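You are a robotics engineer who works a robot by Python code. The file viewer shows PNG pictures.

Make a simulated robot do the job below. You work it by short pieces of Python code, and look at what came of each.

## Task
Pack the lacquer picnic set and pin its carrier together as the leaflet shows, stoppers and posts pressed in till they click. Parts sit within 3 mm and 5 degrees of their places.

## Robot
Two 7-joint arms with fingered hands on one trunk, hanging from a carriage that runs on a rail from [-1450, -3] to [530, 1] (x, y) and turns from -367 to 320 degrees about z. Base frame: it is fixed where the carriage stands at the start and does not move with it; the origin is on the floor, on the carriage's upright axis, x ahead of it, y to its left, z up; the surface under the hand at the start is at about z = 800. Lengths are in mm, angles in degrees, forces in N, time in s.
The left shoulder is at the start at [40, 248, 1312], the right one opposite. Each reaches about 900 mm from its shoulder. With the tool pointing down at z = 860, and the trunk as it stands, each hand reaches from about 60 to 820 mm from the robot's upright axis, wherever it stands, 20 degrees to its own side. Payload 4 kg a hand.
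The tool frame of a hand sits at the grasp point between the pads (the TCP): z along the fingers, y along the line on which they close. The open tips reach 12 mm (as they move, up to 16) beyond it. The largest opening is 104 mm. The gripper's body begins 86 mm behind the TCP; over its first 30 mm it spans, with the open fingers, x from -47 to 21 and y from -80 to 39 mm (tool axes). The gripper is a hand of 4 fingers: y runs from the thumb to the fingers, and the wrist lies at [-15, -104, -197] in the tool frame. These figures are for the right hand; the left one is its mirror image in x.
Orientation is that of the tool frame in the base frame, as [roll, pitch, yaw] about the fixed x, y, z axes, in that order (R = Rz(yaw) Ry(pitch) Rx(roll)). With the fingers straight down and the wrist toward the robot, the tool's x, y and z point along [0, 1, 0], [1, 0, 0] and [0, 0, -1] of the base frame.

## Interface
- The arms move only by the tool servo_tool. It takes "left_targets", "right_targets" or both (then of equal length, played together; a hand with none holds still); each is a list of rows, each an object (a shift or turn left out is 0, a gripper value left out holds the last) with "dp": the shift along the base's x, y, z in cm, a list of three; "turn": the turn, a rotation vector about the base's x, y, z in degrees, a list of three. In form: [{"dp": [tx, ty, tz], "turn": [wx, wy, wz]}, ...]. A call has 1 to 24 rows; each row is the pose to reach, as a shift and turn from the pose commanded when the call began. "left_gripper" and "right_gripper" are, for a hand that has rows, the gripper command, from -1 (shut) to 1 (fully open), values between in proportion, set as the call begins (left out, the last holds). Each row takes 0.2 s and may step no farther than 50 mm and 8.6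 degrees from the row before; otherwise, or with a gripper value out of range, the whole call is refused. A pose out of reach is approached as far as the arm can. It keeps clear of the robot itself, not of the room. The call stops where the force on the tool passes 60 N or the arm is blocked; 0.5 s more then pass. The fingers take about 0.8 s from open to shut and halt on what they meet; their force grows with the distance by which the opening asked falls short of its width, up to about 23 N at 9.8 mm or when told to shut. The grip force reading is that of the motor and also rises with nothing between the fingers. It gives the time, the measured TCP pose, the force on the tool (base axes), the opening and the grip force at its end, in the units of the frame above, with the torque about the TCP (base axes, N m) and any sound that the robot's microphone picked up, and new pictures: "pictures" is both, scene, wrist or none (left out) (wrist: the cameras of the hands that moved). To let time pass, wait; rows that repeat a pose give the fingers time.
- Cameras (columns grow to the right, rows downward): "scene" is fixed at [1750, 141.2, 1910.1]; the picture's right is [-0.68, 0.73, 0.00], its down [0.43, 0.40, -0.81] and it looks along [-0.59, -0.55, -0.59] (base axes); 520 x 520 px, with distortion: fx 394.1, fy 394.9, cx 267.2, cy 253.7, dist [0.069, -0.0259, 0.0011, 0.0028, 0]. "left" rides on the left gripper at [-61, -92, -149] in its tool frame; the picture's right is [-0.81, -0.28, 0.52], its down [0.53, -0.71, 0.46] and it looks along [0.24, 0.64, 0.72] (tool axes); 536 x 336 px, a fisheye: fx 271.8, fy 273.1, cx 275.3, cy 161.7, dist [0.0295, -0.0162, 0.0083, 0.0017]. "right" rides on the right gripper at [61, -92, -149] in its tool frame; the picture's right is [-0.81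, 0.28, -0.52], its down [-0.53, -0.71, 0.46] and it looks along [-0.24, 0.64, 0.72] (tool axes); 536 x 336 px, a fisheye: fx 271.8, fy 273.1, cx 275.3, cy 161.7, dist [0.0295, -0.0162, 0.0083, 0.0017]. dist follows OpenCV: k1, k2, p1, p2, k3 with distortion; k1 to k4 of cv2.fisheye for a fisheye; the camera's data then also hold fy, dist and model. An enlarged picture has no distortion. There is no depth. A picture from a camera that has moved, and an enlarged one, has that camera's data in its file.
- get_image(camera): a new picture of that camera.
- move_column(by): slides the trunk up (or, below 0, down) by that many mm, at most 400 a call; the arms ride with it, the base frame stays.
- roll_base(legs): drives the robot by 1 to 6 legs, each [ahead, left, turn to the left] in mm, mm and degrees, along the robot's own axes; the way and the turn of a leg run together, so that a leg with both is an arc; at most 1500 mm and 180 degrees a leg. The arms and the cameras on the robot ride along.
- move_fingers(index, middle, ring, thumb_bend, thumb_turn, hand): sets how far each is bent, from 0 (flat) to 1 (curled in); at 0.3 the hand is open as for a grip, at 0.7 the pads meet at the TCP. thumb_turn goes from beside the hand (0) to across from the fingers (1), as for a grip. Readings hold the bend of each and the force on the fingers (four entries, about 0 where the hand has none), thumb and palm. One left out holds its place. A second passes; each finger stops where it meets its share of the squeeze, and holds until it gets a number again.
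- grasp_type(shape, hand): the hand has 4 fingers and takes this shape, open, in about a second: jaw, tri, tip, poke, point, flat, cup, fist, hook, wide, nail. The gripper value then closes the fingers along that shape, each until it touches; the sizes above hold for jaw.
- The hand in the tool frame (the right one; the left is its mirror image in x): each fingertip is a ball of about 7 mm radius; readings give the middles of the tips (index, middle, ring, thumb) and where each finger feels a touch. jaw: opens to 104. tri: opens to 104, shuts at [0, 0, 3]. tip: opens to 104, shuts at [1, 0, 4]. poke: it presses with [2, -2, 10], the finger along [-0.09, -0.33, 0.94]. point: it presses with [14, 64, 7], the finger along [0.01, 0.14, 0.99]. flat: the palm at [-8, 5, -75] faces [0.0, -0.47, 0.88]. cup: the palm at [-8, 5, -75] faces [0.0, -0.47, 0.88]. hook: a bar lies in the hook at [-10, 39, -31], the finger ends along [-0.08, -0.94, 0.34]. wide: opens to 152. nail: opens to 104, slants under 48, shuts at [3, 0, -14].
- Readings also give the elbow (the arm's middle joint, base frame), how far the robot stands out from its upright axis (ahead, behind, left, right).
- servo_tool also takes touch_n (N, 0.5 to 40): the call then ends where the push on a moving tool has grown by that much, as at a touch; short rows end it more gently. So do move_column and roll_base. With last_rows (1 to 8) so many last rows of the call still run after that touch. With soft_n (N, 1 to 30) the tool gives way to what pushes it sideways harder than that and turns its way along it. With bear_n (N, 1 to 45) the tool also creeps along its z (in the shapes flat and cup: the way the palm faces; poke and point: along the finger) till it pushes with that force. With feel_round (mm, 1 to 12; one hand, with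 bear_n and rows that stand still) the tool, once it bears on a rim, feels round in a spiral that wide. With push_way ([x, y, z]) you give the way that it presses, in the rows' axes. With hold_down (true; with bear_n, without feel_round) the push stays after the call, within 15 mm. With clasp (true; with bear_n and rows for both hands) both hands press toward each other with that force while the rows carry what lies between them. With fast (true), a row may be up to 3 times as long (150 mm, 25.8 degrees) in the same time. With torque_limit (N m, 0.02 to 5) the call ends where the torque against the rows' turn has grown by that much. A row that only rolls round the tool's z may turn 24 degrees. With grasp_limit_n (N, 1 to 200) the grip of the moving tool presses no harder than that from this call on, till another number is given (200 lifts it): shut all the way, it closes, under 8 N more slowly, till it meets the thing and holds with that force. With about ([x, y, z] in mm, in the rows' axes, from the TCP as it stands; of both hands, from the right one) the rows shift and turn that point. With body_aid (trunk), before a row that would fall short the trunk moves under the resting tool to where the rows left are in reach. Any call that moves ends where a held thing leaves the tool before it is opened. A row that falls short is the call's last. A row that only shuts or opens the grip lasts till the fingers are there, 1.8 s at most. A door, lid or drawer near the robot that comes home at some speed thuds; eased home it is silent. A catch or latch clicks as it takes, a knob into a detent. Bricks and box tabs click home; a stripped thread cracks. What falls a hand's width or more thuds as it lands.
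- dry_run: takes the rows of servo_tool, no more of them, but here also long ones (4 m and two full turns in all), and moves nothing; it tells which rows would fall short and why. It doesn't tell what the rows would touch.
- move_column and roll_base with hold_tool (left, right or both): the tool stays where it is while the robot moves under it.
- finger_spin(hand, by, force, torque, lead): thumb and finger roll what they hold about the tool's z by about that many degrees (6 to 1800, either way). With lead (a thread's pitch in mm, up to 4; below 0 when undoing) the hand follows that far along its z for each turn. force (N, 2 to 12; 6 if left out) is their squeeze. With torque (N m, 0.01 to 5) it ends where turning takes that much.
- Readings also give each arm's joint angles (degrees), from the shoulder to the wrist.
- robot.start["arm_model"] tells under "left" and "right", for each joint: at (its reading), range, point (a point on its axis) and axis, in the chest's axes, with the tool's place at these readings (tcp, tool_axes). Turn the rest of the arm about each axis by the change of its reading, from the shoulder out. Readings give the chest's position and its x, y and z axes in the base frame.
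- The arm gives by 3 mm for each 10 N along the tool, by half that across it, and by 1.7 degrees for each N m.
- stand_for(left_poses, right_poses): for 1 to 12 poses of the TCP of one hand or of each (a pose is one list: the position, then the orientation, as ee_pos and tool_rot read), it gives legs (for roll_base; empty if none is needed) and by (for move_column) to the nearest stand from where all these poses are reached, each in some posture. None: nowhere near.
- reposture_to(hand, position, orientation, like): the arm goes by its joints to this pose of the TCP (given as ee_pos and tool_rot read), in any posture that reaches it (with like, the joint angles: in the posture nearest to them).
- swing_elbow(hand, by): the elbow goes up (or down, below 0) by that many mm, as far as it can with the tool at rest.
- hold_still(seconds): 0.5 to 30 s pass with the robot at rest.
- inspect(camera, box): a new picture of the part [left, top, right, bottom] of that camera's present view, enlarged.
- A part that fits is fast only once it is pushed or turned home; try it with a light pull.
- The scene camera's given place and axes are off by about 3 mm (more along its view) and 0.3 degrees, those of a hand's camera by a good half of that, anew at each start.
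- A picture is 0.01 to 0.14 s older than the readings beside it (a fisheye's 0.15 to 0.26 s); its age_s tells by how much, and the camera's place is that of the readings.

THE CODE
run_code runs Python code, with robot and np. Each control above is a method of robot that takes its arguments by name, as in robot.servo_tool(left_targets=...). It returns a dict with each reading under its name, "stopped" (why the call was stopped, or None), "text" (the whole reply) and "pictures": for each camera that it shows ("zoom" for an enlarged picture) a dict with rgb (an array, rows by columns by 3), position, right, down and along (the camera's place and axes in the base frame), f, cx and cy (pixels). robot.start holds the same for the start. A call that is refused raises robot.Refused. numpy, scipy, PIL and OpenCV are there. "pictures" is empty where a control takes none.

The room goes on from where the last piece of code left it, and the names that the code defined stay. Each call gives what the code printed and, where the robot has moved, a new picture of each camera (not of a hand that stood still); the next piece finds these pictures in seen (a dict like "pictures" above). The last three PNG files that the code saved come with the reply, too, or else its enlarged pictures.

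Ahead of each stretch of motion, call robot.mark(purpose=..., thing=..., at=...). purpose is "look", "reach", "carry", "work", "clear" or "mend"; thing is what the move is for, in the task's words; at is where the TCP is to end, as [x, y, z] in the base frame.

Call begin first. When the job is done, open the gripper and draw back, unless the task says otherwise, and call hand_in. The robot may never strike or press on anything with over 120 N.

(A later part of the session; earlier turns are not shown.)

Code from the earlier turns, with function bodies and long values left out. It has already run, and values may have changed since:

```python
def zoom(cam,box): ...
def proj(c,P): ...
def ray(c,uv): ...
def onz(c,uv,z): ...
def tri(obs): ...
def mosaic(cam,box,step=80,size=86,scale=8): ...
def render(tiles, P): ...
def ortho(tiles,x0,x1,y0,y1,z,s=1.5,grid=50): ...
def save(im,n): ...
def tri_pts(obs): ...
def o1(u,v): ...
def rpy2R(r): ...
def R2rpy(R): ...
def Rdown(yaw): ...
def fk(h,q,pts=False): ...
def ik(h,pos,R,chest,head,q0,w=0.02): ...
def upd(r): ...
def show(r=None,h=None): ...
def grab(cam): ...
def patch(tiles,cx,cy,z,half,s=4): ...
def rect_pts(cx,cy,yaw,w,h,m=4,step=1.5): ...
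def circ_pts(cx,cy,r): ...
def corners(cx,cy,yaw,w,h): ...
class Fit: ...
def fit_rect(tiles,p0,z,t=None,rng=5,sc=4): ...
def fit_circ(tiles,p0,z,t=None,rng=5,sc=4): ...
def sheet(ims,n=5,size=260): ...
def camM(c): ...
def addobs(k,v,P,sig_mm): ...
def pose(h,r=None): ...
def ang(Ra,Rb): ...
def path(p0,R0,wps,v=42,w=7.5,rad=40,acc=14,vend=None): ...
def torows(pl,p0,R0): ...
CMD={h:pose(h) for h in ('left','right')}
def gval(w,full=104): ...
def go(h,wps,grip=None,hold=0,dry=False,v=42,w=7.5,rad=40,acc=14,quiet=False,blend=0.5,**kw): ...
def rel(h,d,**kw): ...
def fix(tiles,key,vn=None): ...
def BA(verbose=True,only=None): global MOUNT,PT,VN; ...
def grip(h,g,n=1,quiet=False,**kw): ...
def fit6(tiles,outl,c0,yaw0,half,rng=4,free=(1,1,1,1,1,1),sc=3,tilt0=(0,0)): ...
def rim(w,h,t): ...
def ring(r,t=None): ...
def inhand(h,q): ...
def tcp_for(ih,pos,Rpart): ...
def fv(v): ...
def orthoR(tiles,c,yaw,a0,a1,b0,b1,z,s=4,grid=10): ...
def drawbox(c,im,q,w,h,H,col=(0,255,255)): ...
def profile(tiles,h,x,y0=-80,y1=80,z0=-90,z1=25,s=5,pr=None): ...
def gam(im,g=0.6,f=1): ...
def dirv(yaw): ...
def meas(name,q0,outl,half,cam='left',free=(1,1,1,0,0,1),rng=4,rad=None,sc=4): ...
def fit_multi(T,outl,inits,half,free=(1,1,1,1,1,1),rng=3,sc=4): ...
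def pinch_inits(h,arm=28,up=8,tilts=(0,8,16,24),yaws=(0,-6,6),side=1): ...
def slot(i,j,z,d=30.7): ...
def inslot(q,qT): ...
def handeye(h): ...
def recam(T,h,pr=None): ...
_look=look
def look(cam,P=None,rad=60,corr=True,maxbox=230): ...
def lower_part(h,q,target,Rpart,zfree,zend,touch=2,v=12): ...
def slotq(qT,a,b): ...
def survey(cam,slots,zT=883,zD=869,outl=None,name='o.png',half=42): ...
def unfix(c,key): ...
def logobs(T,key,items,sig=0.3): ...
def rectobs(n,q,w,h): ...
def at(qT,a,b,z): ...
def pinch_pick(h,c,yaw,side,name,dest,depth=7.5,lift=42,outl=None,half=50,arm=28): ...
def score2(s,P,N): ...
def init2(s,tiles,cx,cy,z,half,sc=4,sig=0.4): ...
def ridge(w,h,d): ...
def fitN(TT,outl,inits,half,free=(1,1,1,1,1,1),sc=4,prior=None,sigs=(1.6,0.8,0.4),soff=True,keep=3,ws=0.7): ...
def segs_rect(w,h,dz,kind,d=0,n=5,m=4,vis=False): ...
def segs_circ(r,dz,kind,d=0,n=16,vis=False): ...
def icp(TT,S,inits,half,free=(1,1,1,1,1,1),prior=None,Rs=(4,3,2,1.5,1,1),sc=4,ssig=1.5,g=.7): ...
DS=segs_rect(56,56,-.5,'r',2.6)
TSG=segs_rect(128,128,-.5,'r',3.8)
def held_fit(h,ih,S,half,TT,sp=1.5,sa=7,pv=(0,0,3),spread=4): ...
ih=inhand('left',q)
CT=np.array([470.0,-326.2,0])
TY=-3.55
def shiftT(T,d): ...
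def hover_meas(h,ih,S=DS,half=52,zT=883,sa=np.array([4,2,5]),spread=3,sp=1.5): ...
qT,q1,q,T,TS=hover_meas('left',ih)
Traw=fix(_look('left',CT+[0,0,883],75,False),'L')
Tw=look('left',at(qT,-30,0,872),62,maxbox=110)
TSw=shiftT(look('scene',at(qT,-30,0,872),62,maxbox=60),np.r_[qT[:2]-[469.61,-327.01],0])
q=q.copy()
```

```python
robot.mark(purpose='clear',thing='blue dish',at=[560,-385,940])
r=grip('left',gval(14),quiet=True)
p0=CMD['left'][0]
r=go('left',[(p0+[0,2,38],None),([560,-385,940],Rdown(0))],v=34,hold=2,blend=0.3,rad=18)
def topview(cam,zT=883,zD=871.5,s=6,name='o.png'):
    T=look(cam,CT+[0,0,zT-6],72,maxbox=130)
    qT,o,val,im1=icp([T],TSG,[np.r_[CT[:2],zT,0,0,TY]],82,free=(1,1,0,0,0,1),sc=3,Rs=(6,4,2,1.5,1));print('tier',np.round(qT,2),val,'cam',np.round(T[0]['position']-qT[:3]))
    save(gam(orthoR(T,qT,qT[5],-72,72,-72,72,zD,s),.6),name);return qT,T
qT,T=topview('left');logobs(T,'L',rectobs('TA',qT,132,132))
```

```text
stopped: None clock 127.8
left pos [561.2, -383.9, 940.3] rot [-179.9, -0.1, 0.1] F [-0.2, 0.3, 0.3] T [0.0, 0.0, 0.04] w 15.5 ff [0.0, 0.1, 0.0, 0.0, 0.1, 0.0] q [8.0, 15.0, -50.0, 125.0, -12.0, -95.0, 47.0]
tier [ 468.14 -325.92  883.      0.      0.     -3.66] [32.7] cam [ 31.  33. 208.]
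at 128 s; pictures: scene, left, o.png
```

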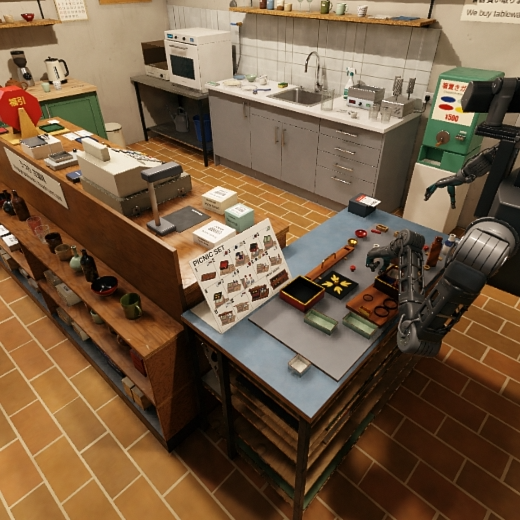

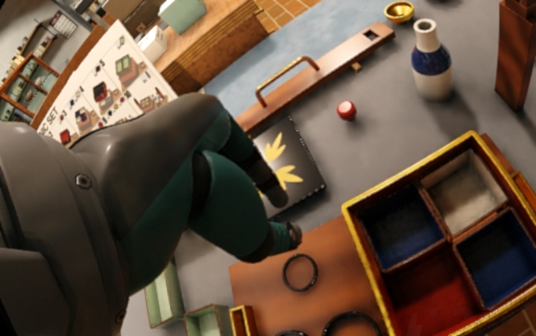

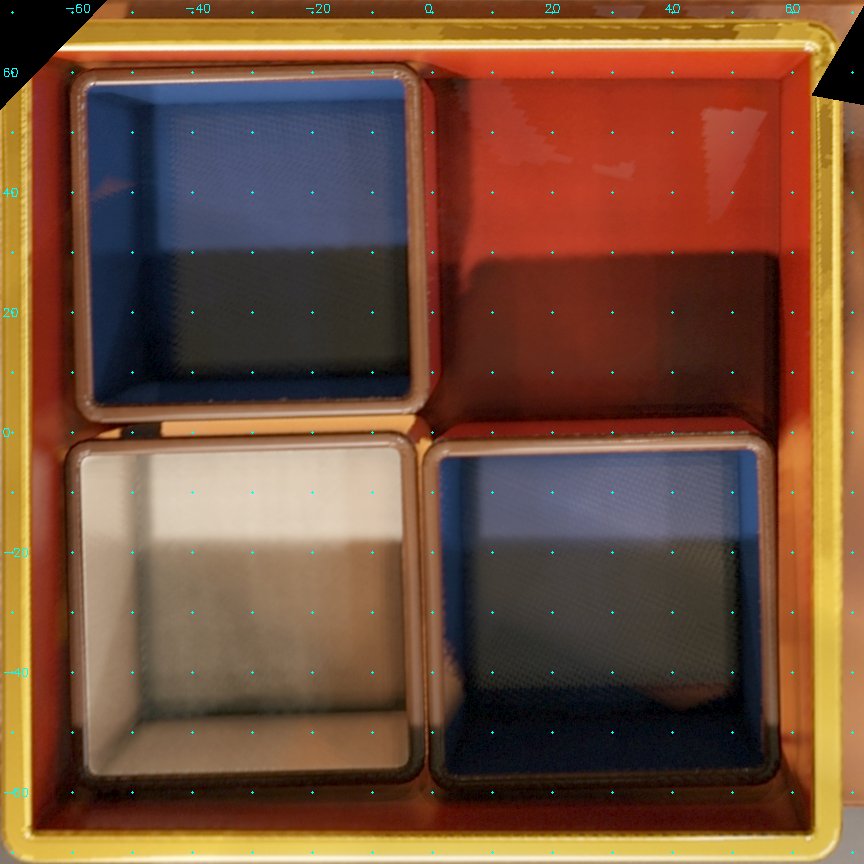

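```python
robot.mark(purpose='reach',thing='white dish',at=[1040.7,-403,827.4])
yaw=-0.9;c=np.array([1041.2,-375,828.6]);g=c-28*dirv(yaw+90)
r=go('left',[([960,-400,925],Rdown(yaw)),(g+[0,0,42],None)],grip=gval(18),hold=2,blend=0.3,rad=50,v=46)
T=look('left',c,45);TS=look('scene',c,45)
q,o,val,im=icp([T,TS],DS,[np.r_[c,0,0,yaw]],48,free=(1,1,0,0,0,1),ssig=3);print(np.round(q,2),o,val);save(im,'f.png')
logobs(T,'L',{'w1':q})
```

```text
stopped: None clock 131.2
left pos [1041.5, -404.2, 869.5] rot [-179.8, 0.0, -0.9] F [-0.2, 0.1, -0.4] T [-0.01, 0.04, 0.0] w 19.0 ff [0.0, 0.1, 0.1, 0.0, 0.1, 0.1] q [-35.0, 66.0, 11.0, 105.0, 56.0, -35.0, 11.0]
[1042.03 -374.59  828.6     0.      0.     -0.94] [ 0.2 -2. ] [26.6]
at 131 s; pictures: scene, left, f.png
```

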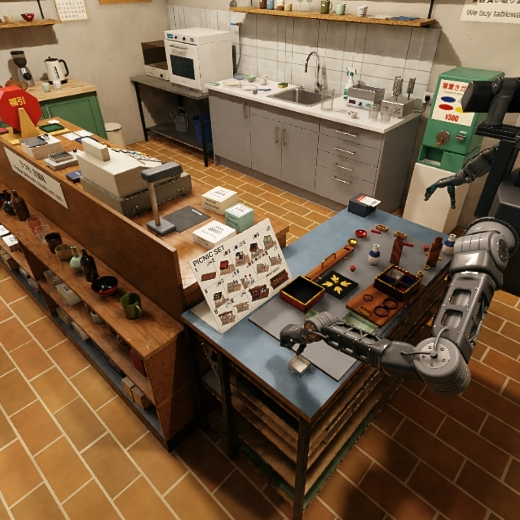

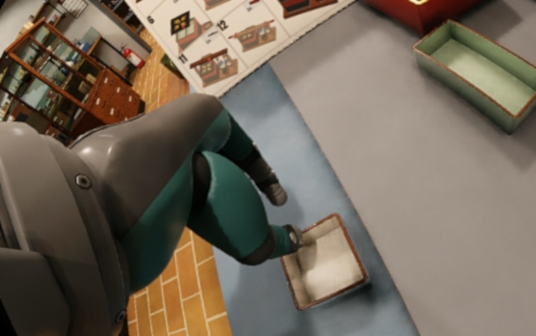

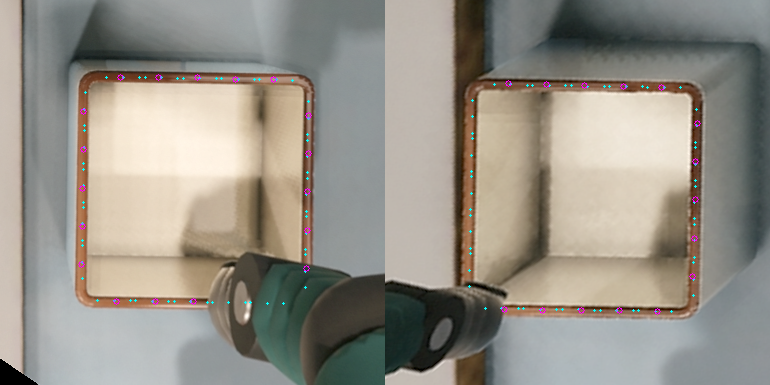

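```python
def pinch_pick(h,c,yaw,side,name,dest,depth=7.5,lift=42,S=None,half=50,arm=28,tilt=11,dyaw=-8,dx=0):
    g=np.array(c[:3])+side*arm*dirv(yaw+90)+dx*dirv(yaw);g[2]=c[2]-depth+3.3
    r=go(h,[(np.r_[g[:2],g[2]+22],Rdown(yaw)),(g,None)],v=20,acc=9,rad=10,blend=0.2,quiet=True)
    if np.linalg.norm(r[h+'_force'])>2.5: show(r,h);return None
    r=grip(h,-1,grasp_limit_n=16,quiet=True)
    robot.mark(purpose='carry',thing=name,at=[float(x) for x in dest])
    r=rel(h,[0,0,lift],v=18,acc=8,hold=2,blend=0.2);print(r[h+'_mean force'],r[h+'_fingertips'])
    q0=pinch_inits(h,arm=arm,up=depth,tilts=(tilt*side,),yaws=(dyaw,),side=side)[0]
    T=look(h,q0[:3],half*.85);TS=look('scene',q0[:3],half*.9)
    q,o,val,im=held_fit(h,inhand(h,q0),S or DS,half,[T,TS],sa=np.array([8,2,8]),spread=5);print('held',np.round(q,2),o,val);save(im,'f.png')
    return q
q=pinch_pick('left',[1041.8,-375.2,828.6],-0.95,-1,'white dish',[500,-325,879],depth=5.5,tilt=7)
```

```text
stopped: None clock 135.3
left pos [1040.6, -403.7, 867.9] rot [-179.8, -0.1, -0.9] F [0.0, -0.2, 0.1] T [-0.02, 0.01, 0.03] w 1.1 ff [13.7, 0.0, 0.0, 0.0, 13.8, 0.0] q [-36.0, 67.0, 11.0, 105.0, 56.0, -34.0, 12.0]
left_touch [[-0.7, 2.3, 3.6], None, None, [0.2, -0.3, 2.4]]
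[-0.03, -0.09, -0.66] [[-1.2, 6.2, 4.1], [8.0, -1.5, -59.0], [26.3, -3.9, -64.9], [0.3, -5.7, 2.1]]
held [1044.21 -374.2   870.62   -2.23    0.04   -5.99] [-0.2 -2.1] [24.9, 24.9, 24.9, 24.9, 24.8, 24.8, 24.8]
at 135 s; pictures: scene, left, f.png
```

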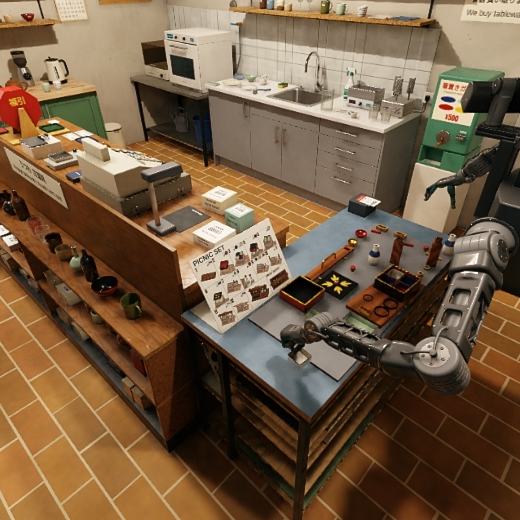

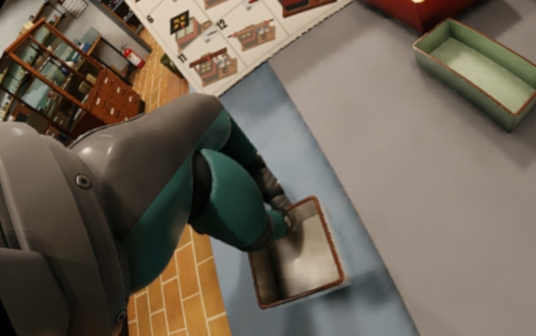

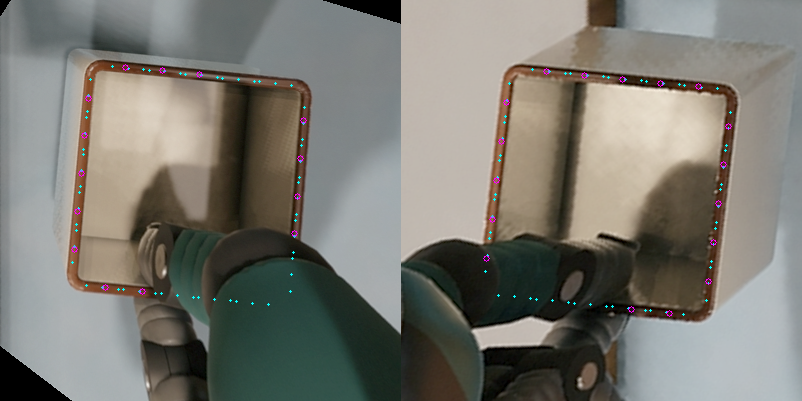

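```python
ih=inhand('left',q)
CT=np.array([468.3,-325.8,0])
pt,Rt=tcp_for(ih,slot(1,1,917),rpy2R([0,0,TY]));print(pt,R2rpy(Rt))
p0=CMD['left'][0]
r=go('left',[([p0[0]-30,p0[1]+8,925],None),(pt+[45,0,18],Rt),(pt,None)],v=42,acc=10,hold=2,blend=0.3);print(r['left_fingertips'])
qT,q1,q,T,TS=hover_meas('left',ih)
```

```text
[ 498.84670087 -326.04415119  913.58195348] [-177.71132745   -0.25558884    1.49854971]
stopped: None clock 139.4
left pos [498.1, -326.2, 917.1] rot [-177.8, -0.6, 1.6] F [0.2, -0.4, -0.1] T [-0.02, -0.01, -0.06] w 1.1 ff [13.8, 0.1, 0.0, 0.0, 13.9, 0.1] q [3.0, 7.0, -59.0, 121.0, -24.0, -98.0, 52.0]
left_touch [[-1.5, 2.2, 4.5], None, None, [-1.4, -0.8, 2.0]]
[[-1.2, 6.2, 4.1], [8.0, -1.5, -59.0], [26.3, -3.9, -64.9], [0.3, -5.7, 2.1]]
tier [ 467.25 -326.54  883.      0.      0.     -3.32] [27.0]
tier S [ 469.31 -327.28  883.      0.      0.     -3.67] [19.2]
held hand only [ 498.32 -298.3   922.04    3.92   -0.54   -5.19] [8.3, 8.3, 8.2, 8.1, 8.1, 8.0, 7.8] [29.4 30.  39.  -1.9]
held [ 497.64 -297.35  919.     -0.85    1.18   -3.05] [ 1.3 -0.3] [18.5, 16.9, 16.9, 16.8, 16.8, 16.6, 16.5] [28.6 30.9 36.   0.3]
predicted [31.  31.2 37.5 -0.1]
at 139 s; pictures: scene, left, f.png, f1.png
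```

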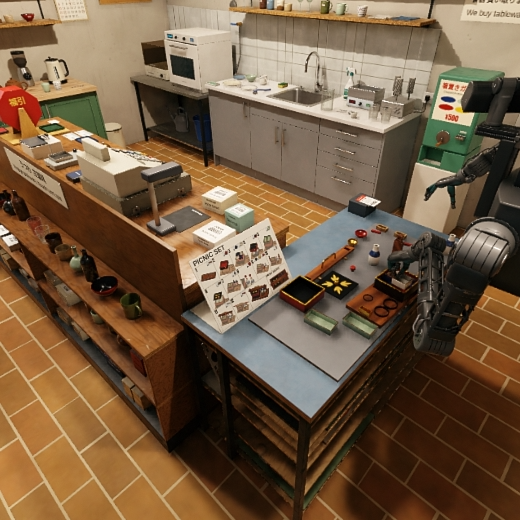

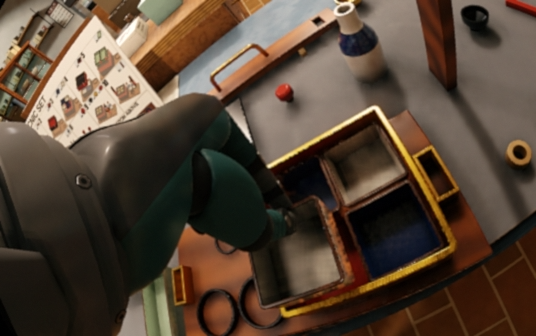

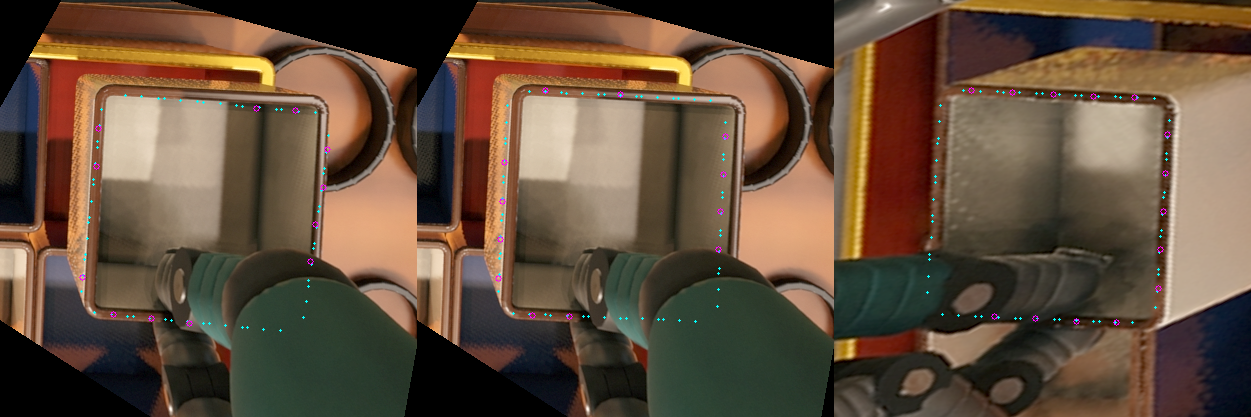

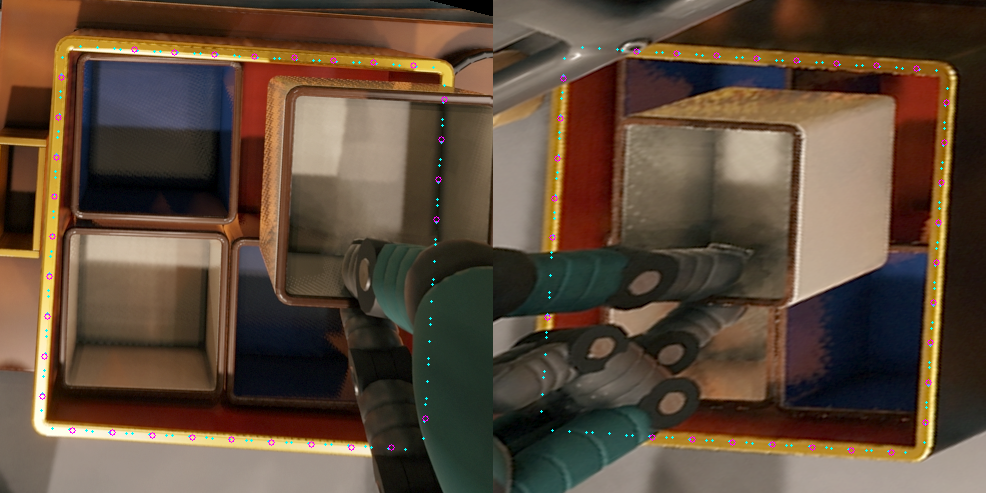

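```python
p,R=CMD['left'];q=np.r_[p+R@ih[0],R2rpy(R@ih[1])];q[5]+=0.4
r=lower_part('left',q,slotq(qT,30.9,31.2),rpy2R([0,0,qT[5]+0.6]),888,872,touch=1.5)
T=look('left',at(qT,10,10,880),62);save(gam(orthoR(T,qT,qT[5],-72,72,-72,72,883,4),.6),'o.png')
```

```text
stopped: stopped in row 2 (left hand): the force on the tool changed by as much as was asked; the commanded pose now lies on the row's line, as far along as the tool got clock 142.8
left pos [499.1, -326.7, 881.1] rot [-177.5, -0.2, 2.1] F [-0.2, -0.7, -1.1] T [-0.01, 0.01, 0.01] w 1.0 ff [14.4, 0.1, 0.1, 0.1, 13.9, 0.0] q [2.0, 9.0, -60.0, 117.0, -23.0, -92.0, 56.0]
left_touch [[-1.8, 2.2, 3.9], None, None, [-1.0, -0.8, 2.0]]
part now [ 500.8 -297.7  884.6]
at 143 s; pictures: scene, left, o.png
```

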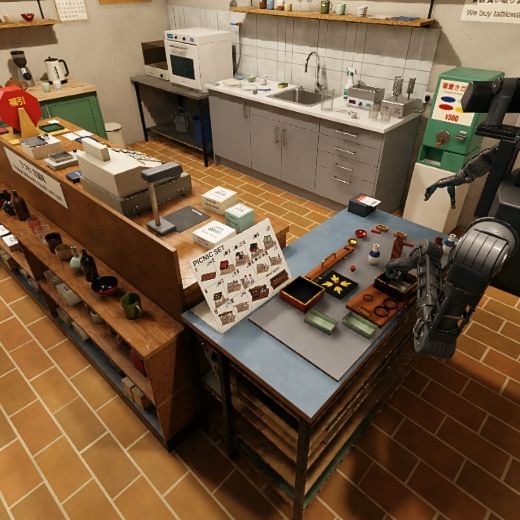

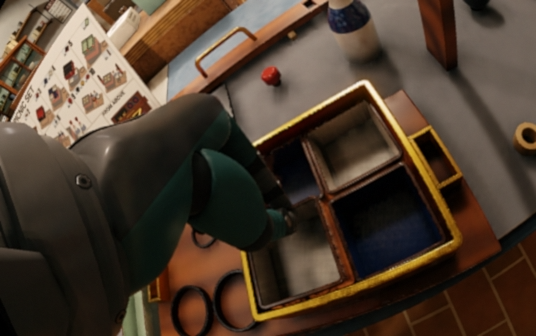

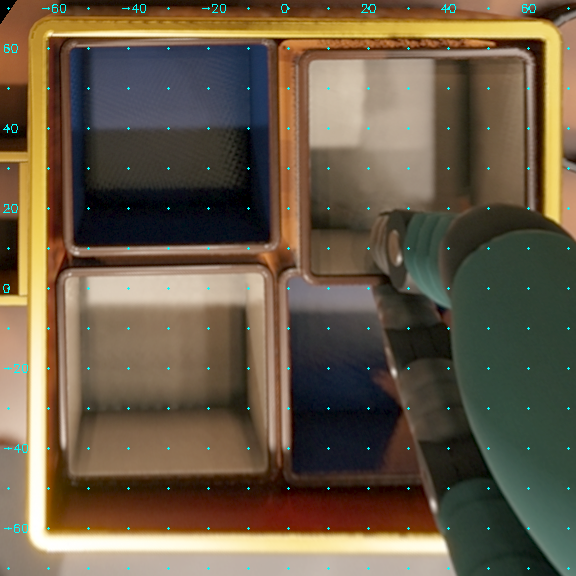

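```python
r=rel('left',[-0.8,0.5,-2.5],v=1,acc=1,touch_n=2.5)
robot.mark(purpose='clear',thing='white dish',at=[540,-365,925])
r=grip('left',gval(7))
p0=CMD['left'][0]
r=go('left',[(p0+[0,0,25],None),([540,-365,925],Rdown(TY))],v=26,hold=2,blend=0.3,rad=14)
qT,T=topview('left')
```

```text
!! short by [-1.2  0.3  2.3] 0.0
stopped: stopped in row 3 (left hand): the force on the tool changed by as much as was asked; the commanded pose now lies on the row's line, as far along as the tool got clock 144.1
left pos [497.1, -325.9, 880.9] rot [-177.5, -0.2, 2.1] F [0.4, 0.3, 0.0] T [-0.04, 0.03, -0.01] w 0.7 ff [15.7, 0.1, 0.0, 0.1, 14.2, 0.0] q [2.0, 9.0, -60.0, 117.0, -24.0, -92.0, 56.0]
left_touch [[-1.3, 2.0, 4.3], None, None, [-0.6, -1.0, 1.8]]
stopped: None clock 144.8
left pos [497.1, -325.8, 880.6] rot [-177.5, -0.2, 2.1] F [0.3, 0.0, 1.1] T [0.01, -0.01, -0.02] w 5.8 ff [0.1, 0.0, 0.0, 0.1, 0.1, 0.0] q [2.0, 9.0, -60.0, 117.0, -23.0, -92.0, 56.0]
 tips [[-1.5, 8.7, 4.3], [8.0, -1.5, -59.0], [26.3, -3.9, -64.9], [-0.4, -9.0, 3.3]] gf 0.1
stopped: None clock 146.5
left pos [541.5, -362.7, 922.5] rot [179.8, -0.1, -3.8] F [-0.3, -0.3, 0.0] T [-0.02, 0.0, 0.0] w 9.2 ff [0.0, 0.0, 0.1, 0.1, 0.0, 0.1] q [5.0, 14.0, -53.0, 125.0, -15.0, -91.0, 46.0]
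tier [ 469.68 -324.91  883.      0.      0.     -3.61] [34.7] cam [ 17.  58. 190.]
at 147 s; pictures: scene, left, o.png
```

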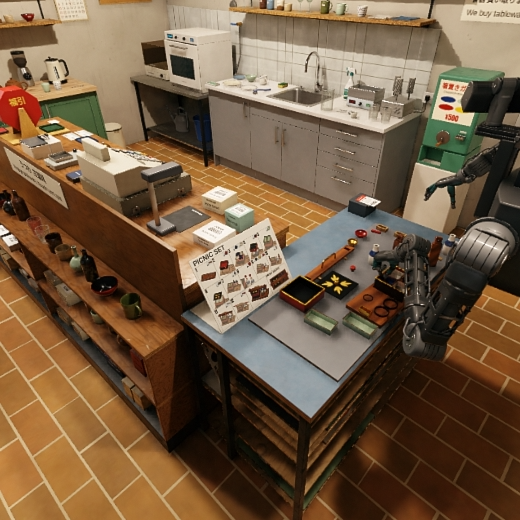

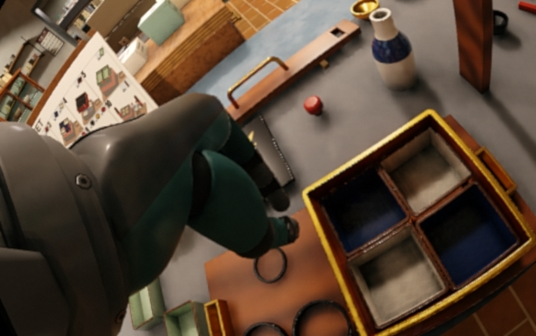

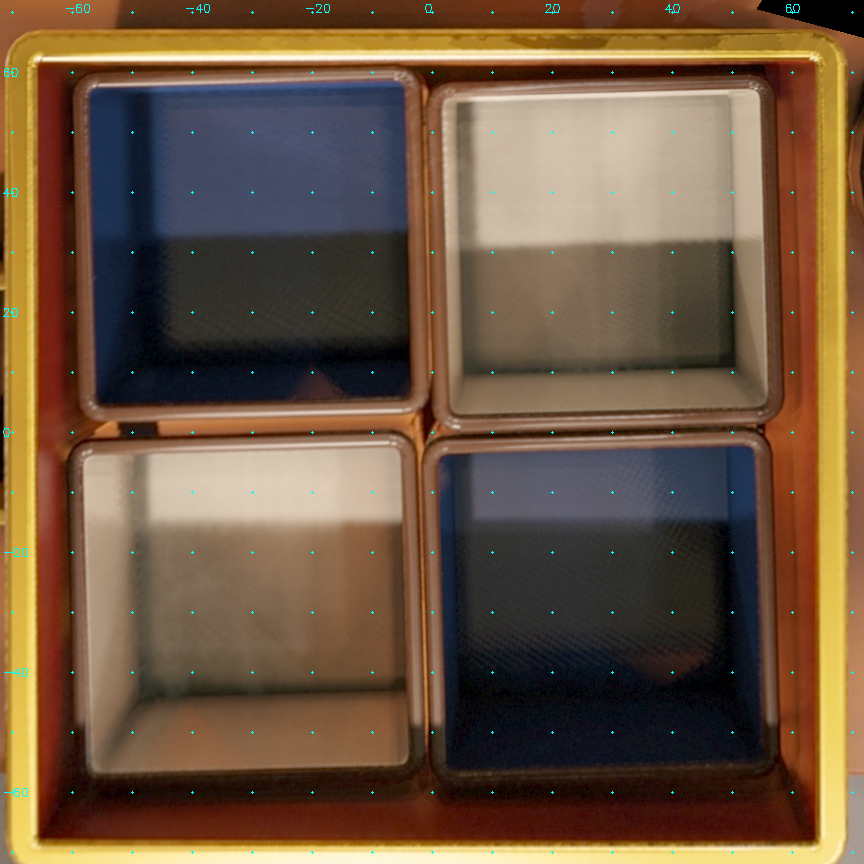

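```python
logobs(T,'L',rectobs('TA',qT,132,132))
robot.mark(purpose='work',thing='east dishes',at=[float(x) for x in at(qT,49.3,0.5,870)])
r=go('left',[(at(qT,42,0,898),Rdown(qT[5])),(at(qT,42,0,870),None)],grip=gval(44),v=14,acc=8,rad=10,blend=0.0,quiet=True)
print(r['left_force'],r['left_fingertips'])
r=go('left',[(at(qT,49.0,0.3,870),None)],v=2.2,acc=2.2,hold=2,blend=0.0,touch_n=3)
T=look('left',at(qT,10,10,875),62)
qT2,o,val,im1=icp([T],TSG,[qT],82,free=(1,1,0,0,0,1),sc=3);print(np.round(qT2,2))
save(gam(orthoR(T,qT2,qT2[5],-72,72,-72,72,871.5,5),.6),'o.png')
```

```text
[0.0, -0.2, 0.2] [[0.2, 28.7, 3.6], [9.1, -3.8, -47.2], [24.9, -6.4, -56.1], [-0.3, -30.3, 2.7]]
stopped: None clock 149.6
left pos [519.2, -329.2, 872.2] rot [-179.8, 0.4, -3.2] F [0.6, -0.2, -1.0] T [-0.03, 0.0, 0.01] w 44.2 ff [0.2, 0.0, 0.0, 0.0, 0.2, 0.0] q [1.0, 15.0, -58.0, 120.0, -21.0, -85.0, 53.0]
cam differs from CMD [ 0.1  3.7 -1.9] 0.58
[ 468.83 -322.    883.      0.      0.     -3.56]
at 150 s; pictures: scene, left, o.png
```

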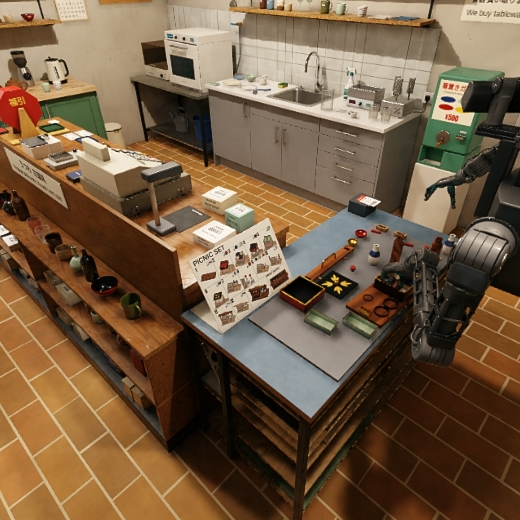

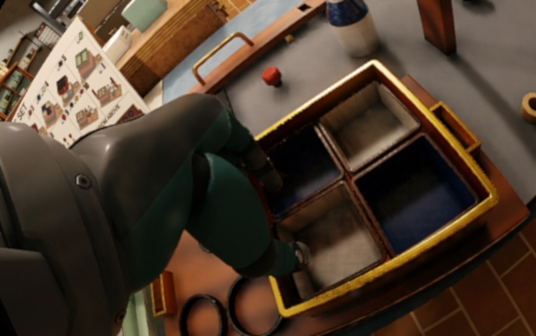

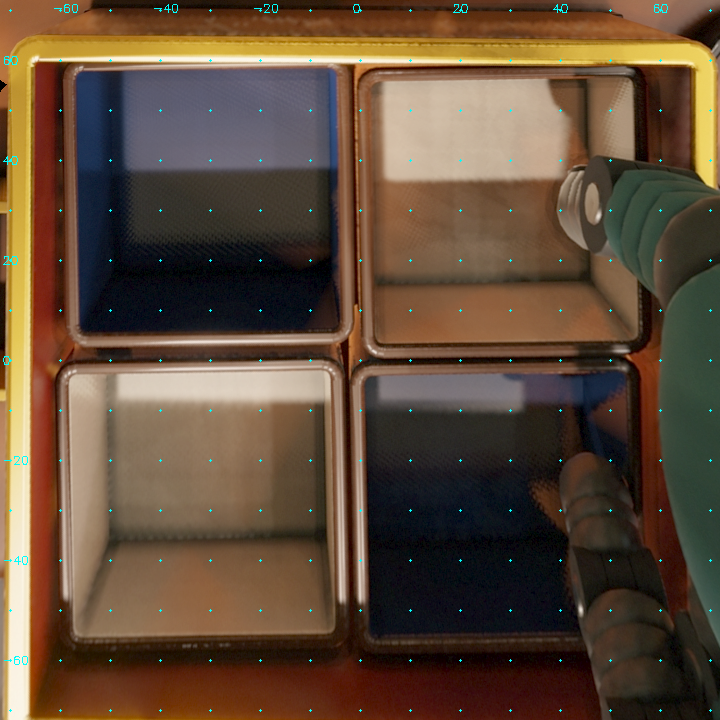

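```python
r=rel('left',2.0*dirv(TY)+[0,0,-1],v=1.1,acc=2,hold=2,blend=0.7,touch_n=3)
T=look('left',at(qT,10,10,875),62)
qT2,o,val,im1=icp([T],TSG,[qT],82,free=(1,1,0,0,0,1),sc=3);print(np.round(qT2,2))
save(gam(orthoR(T,qT2,qT2[5],-72,72,-72,72,871.5,5),.6),'o.png')
```

```text
stopped: None clock 150.9
left pos [521.3, -330.3, 870.4] rot [-179.8, 0.4, -3.2] F [-1.1, -0.2, 1.3] T [0.0, -0.01, -0.02] w 44.7 ff [0.4, 0.1, 0.0, 0.0, 0.4, 0.0] q [1.0, 15.0, -58.0, 120.0, -21.0, -85.0, 53.0]
left_touch [[5.6, 28.7, 4.3], None, None, [7.3, -30.2, 2.7]]
[ 469.79 -324.92  883.      0.      0.     -3.42]
at 151 s; pictures: scene, o.png
```

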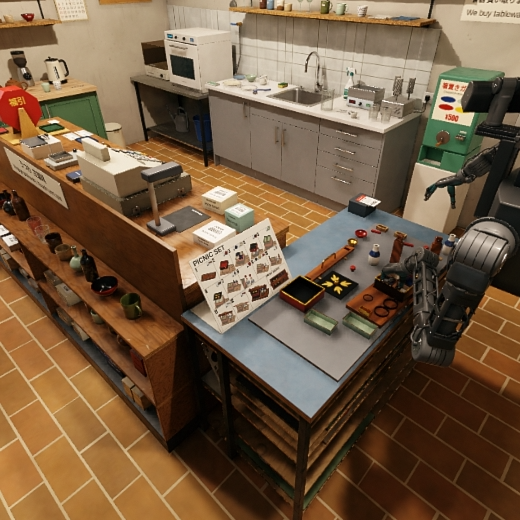

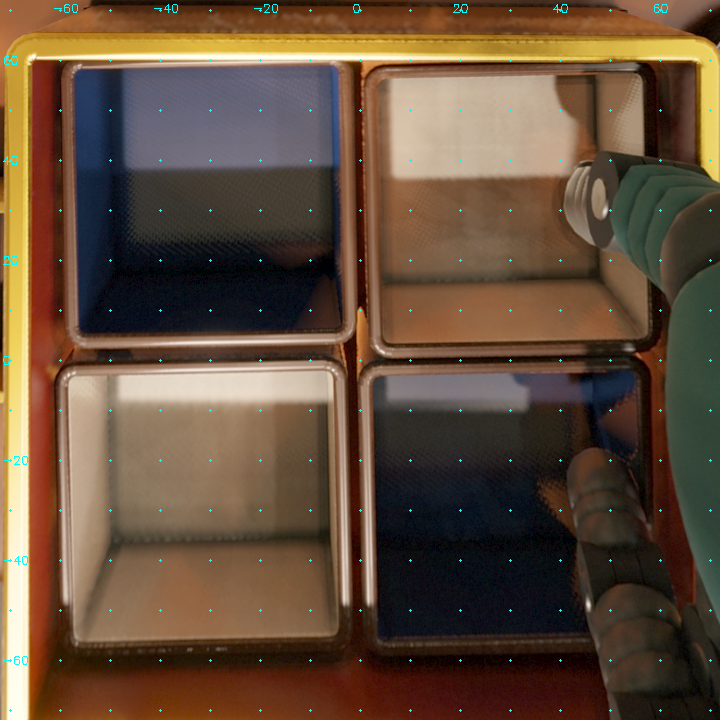

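```python
r=rel('left',0.7*dirv(TY),v=1,acc=2,blend=0.5,quiet=True)
robot.mark(purpose='reach',thing='red tier with black inside',at=[767,-574.5,848])
p0=CMD['left'][0]
r=go('left',[(p0+[-4,0,18],None),(p0+[0,-5,60],None),([575,-395,950],Rdown(0))],v=40,hold=2,blend=0.5,rad=20)
qT,T=topview('left',s=5);logobs(T,'L',rectobs('TA',qT,132,132))
```

```text
stopped: None clock 153.0
left pos [576.2, -395.5, 947.9] rot [-180.0, 0.0, -0.5] F [0.0, 0.2, -0.3] T [0.01, 0.0, 0.01] w 44.7 ff [0.1, 0.0, 0.0, 0.0, 0.1, 0.0] q [8.0, 15.0, -46.0, 126.0, -10.0, -94.0, 44.0]
tier [ 468.88 -325.35  883.      0.      0.     -3.52] [30.5] cam [ 46.  22. 216.]
at 153 s; pictures: scene, left, o.png
```

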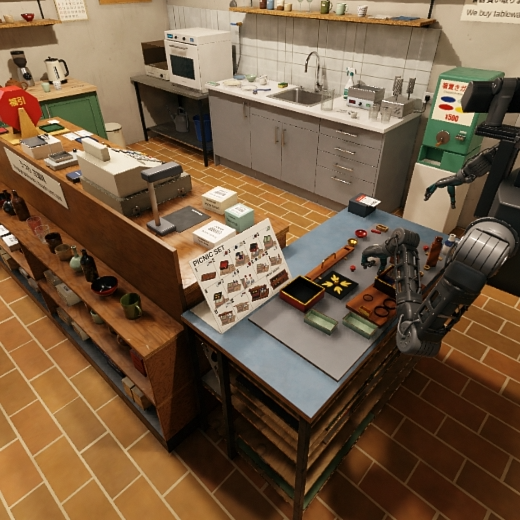

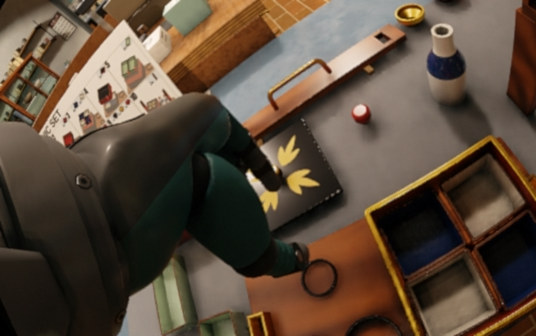

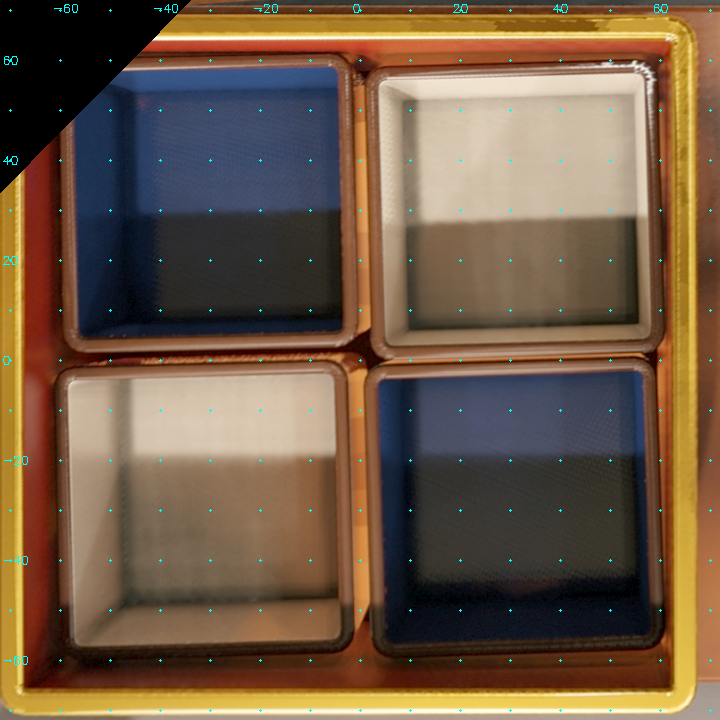

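```python
r=upd(robot.grasp_type(shape='wide',hand='left'))
r=go('left',[([740,-555,940],Rdown(0.2)),([767.2,-574,895],None)],grip=gval(64,152),hold=2,blend=0.6)
T=look('left',[771,-583,863],72)
qB,o,val,im=icp([T],TSG,[np.r_[771,-582.5,863,0,0,0.2]],82,free=(1,1,1,0,0,1),sc=3);print(np.round(qB,2),val);save(im,'f.png');print(r['left_fingertips'])
logobs(T,'L',{'tB':qB})
```

```text
stopped: None clock 156.4
left pos [765.0, -572.3, 896.5] rot [-179.9, -0.1, 0.1] F [0.1, -0.5, 0.5] T [-0.02, 0.01, 0.02] w 63.3 ff [0.1, 0.0, 0.1, 0.0, 0.0, 0.0] q [18.0, 25.0, -24.0, 98.0, 16.0, -70.0, 25.0]
[ 770.57 -581.82  864.08    0.      0.      0.5 ] [26.1]
[[-6.0, 38.6, 4.2], [10.8, 39.0, 4.7], [26.9, 39.4, -1.0], [0.3, -40.1, 3.4]]
at 156 s; pictures: scene, left, f.png
```

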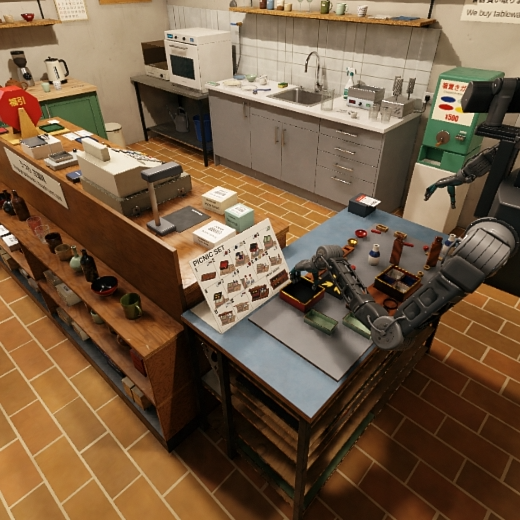

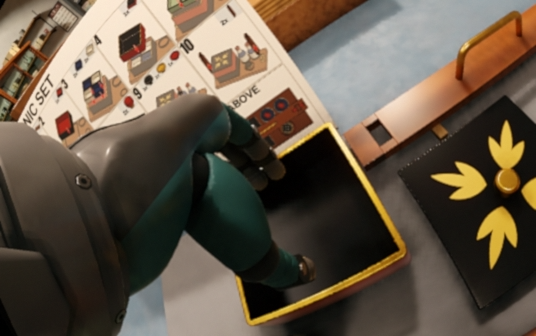

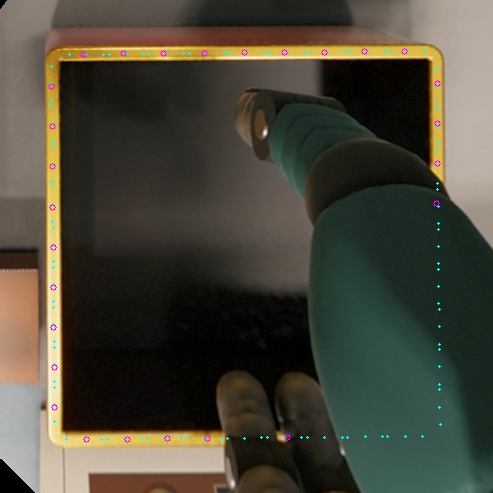

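```python
r=go('left',[([766.8,-576,880],Rdown(0.8)),([766.8,-576,847],None)],v=22,acc=9,rad=8,blend=0.5)
if np.linalg.norm(r['left_force'])<3:
    r=grip('left',gval(110,152),grasp_limit_n=200)
    robot.mark(purpose='carry',thing='red tier with black inside',at=[464.5,-318,914])
    r=rel('left',[0,0,30],v=12,acc=6,hold=2,blend=0.5);print(r['left_mean force'],r['left_fingertips'])
    P=[771,-584,893];T=look('left',P,75);TS=look('scene',P,75,maxbox=100)
    q,o,val,im=icp([T,TS],TSG,[np.r_[P,0,t,y] for t in (0,2) for y in (0,-1.5)],84,sc=3,ssig=3);print(np.round(q,2),o,val);save(im,'f.png')
```

```text
stopped: None clock 157.6
left pos [766.3, -577.4, 846.9] rot [-179.8, -0.1, 0.8] F [0.1, 0.2, -0.3] T [-0.03, -0.01, -0.02] w 64.5 ff [0.0, 0.0, 0.1, 0.0, 0.0, 0.1] q [17.0, 23.0, -26.0, 91.0, 13.0, -63.0, 25.0]
stopped: None clock 163.0
left pos [766.2, -577.4, 846.9] rot [-179.7, -0.2, 0.8] F [0.2, -0.1, -0.8] T [0.05, 0.05, 0.04] w 103.0 ff [0.0, 24.1, 0.0, 0.1, 24.1, 0.1] q [17.0, 23.0, -26.0, 91.0, 13.0, -63.0, 25.0]
left_touch [None, [11.5, 71.7, -15.1], None, [-6.0, -52.0, 10.2]]
 tips [[-6.2, 61.1, 0.6], [11.4, 59.0, 3.4], [28.0, 62.3, -2.3], [-2.3, -43.5, 6.5]] gf 0.1
stopped: None clock 164.5
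left pos [767.2, -577.7, 878.0] rot [-179.8, -0.1, 0.8] F [-0.5, -0.1, -2.4] T [0.03, 0.04, -0.02] w 103.1 ff [0.0, 24.7, 0.0, 0.1, 24.7, 0.0] q [18.0, 24.0, -25.0, 95.0, 15.0, -67.0, 26.0]
left_touch [None, [10.9, 72.8, -15.3], None, [-5.6, -50.4, 7.6]]
[0.28, 0.37, -1.66] [[-6.2, 61.1, 0.6], [11.4, 59.0, 3.4], [28.0, 62.3, -2.3], [-2.1, -44.2, 5.9]]
[ 769.63 -585.59  894.45   -1.68    0.13    0.17] [ 1.3 -2.5] [42.8, 42.8, 42.8, 42.7]
at 166 s; pictures: scene, left, f.png
```

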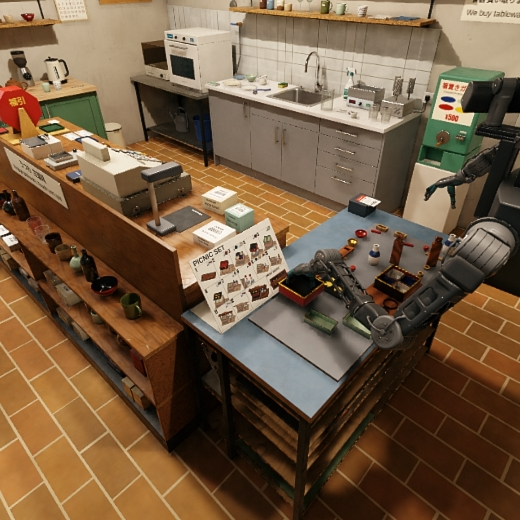

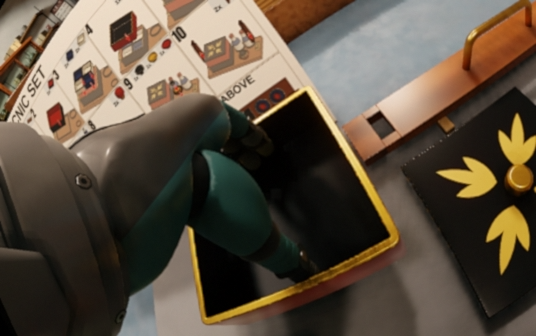

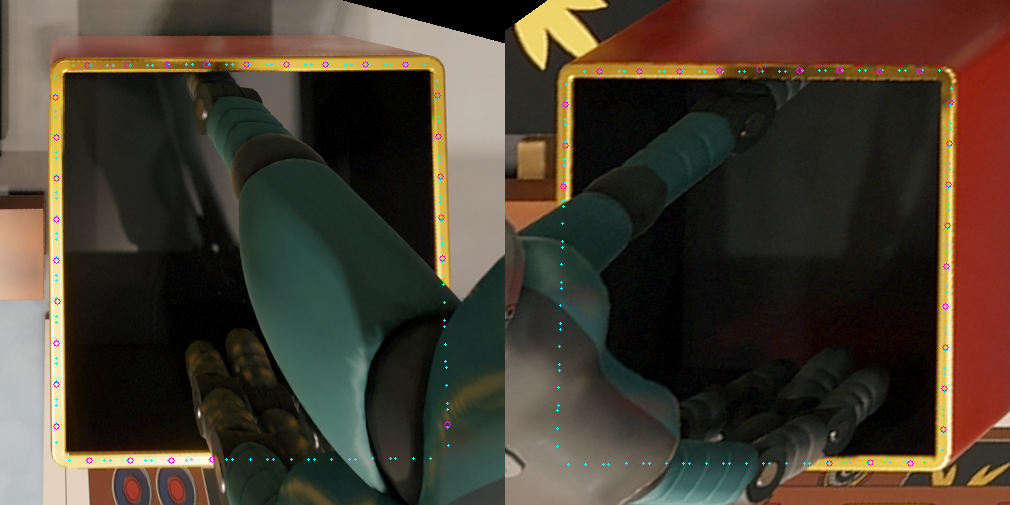

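```python
ih=inhand('left',q);print(np.round(ih[0],1))
CT=np.array([468.6,-325.7,0])
pt,Rt=tcp_for(ih,CT+[0,0,946],rpy2R([0,0,TY]));print(pt,R2rpy(Rt))
p0=CMD['left'][0]
r=go('left',[([p0[0]-10,p0[1]+8,950],None),(pt+[15,-10,22],Rt),(pt,None)],v=34,acc=9,hold=2,blend=0.6);print(r['left_fingertips'])
P=CT+[0,0,946];T=look('left',P-[0,0,25],85);TS=look('scene',P-[0,0,25],90,maxbox=100)
q,o,val,im=icp([T,TS],TSG,[np.r_[P,0,t,TY+y] for t in (0,1.5) for y in (0,-1.5)],84,sc=3,ssig=3);print(np.round(q,2),o,val);save(im,'f.png')
save(np.hstack([gam(orthoR(T,CT,TY,-90,90,-80,90,883,4),.7),gam(orthoR(TS,CT,TY,-90,90,-80,90,883,4),.7)]),'o.png')
p,R=CMD['left'];print('pred',np.round(np.r_[p+R@ih[0],R2rpy(R@ih[1])],2))
```

```text
[  2.7   8.4 -17. ]
[ 466.46591623 -316.65908698  929.27541691] [-178.17537891   -0.22383115   -2.92175092]
stopped: None clock 171.9
left pos [467.0, -316.2, 928.9] rot [-178.4, -0.2, -2.8] F [0.4, 0.3, -1.5] T [0.03, 0.02, 0.0] w 103.1 ff [0.0, 26.5, 0.0, 0.1, 26.5, 0.0] q [6.0, 5.0, -64.0, 120.0, -22.0, -99.0, 52.0]
left_touch [None, [10.5, 71.7, -13.1], None, [-4.3, -51.8, 10.9]]
[[-6.2, 61.1, 0.6], [11.4, 59.0, 3.4], [28.0, 62.3, -2.3], [-1.5, -44.4, 4.1]]
[ 468.92 -325.15  946.31    0.91   -0.49   -3.32] [ 3.3 -1.4] [42.9, 42.8, 42.8, 42.7]
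pred [ 468.94 -325.38  945.8    -0.13    0.01   -3.48]
at 174 s; pictures: scene, left, f.png, o.png
```

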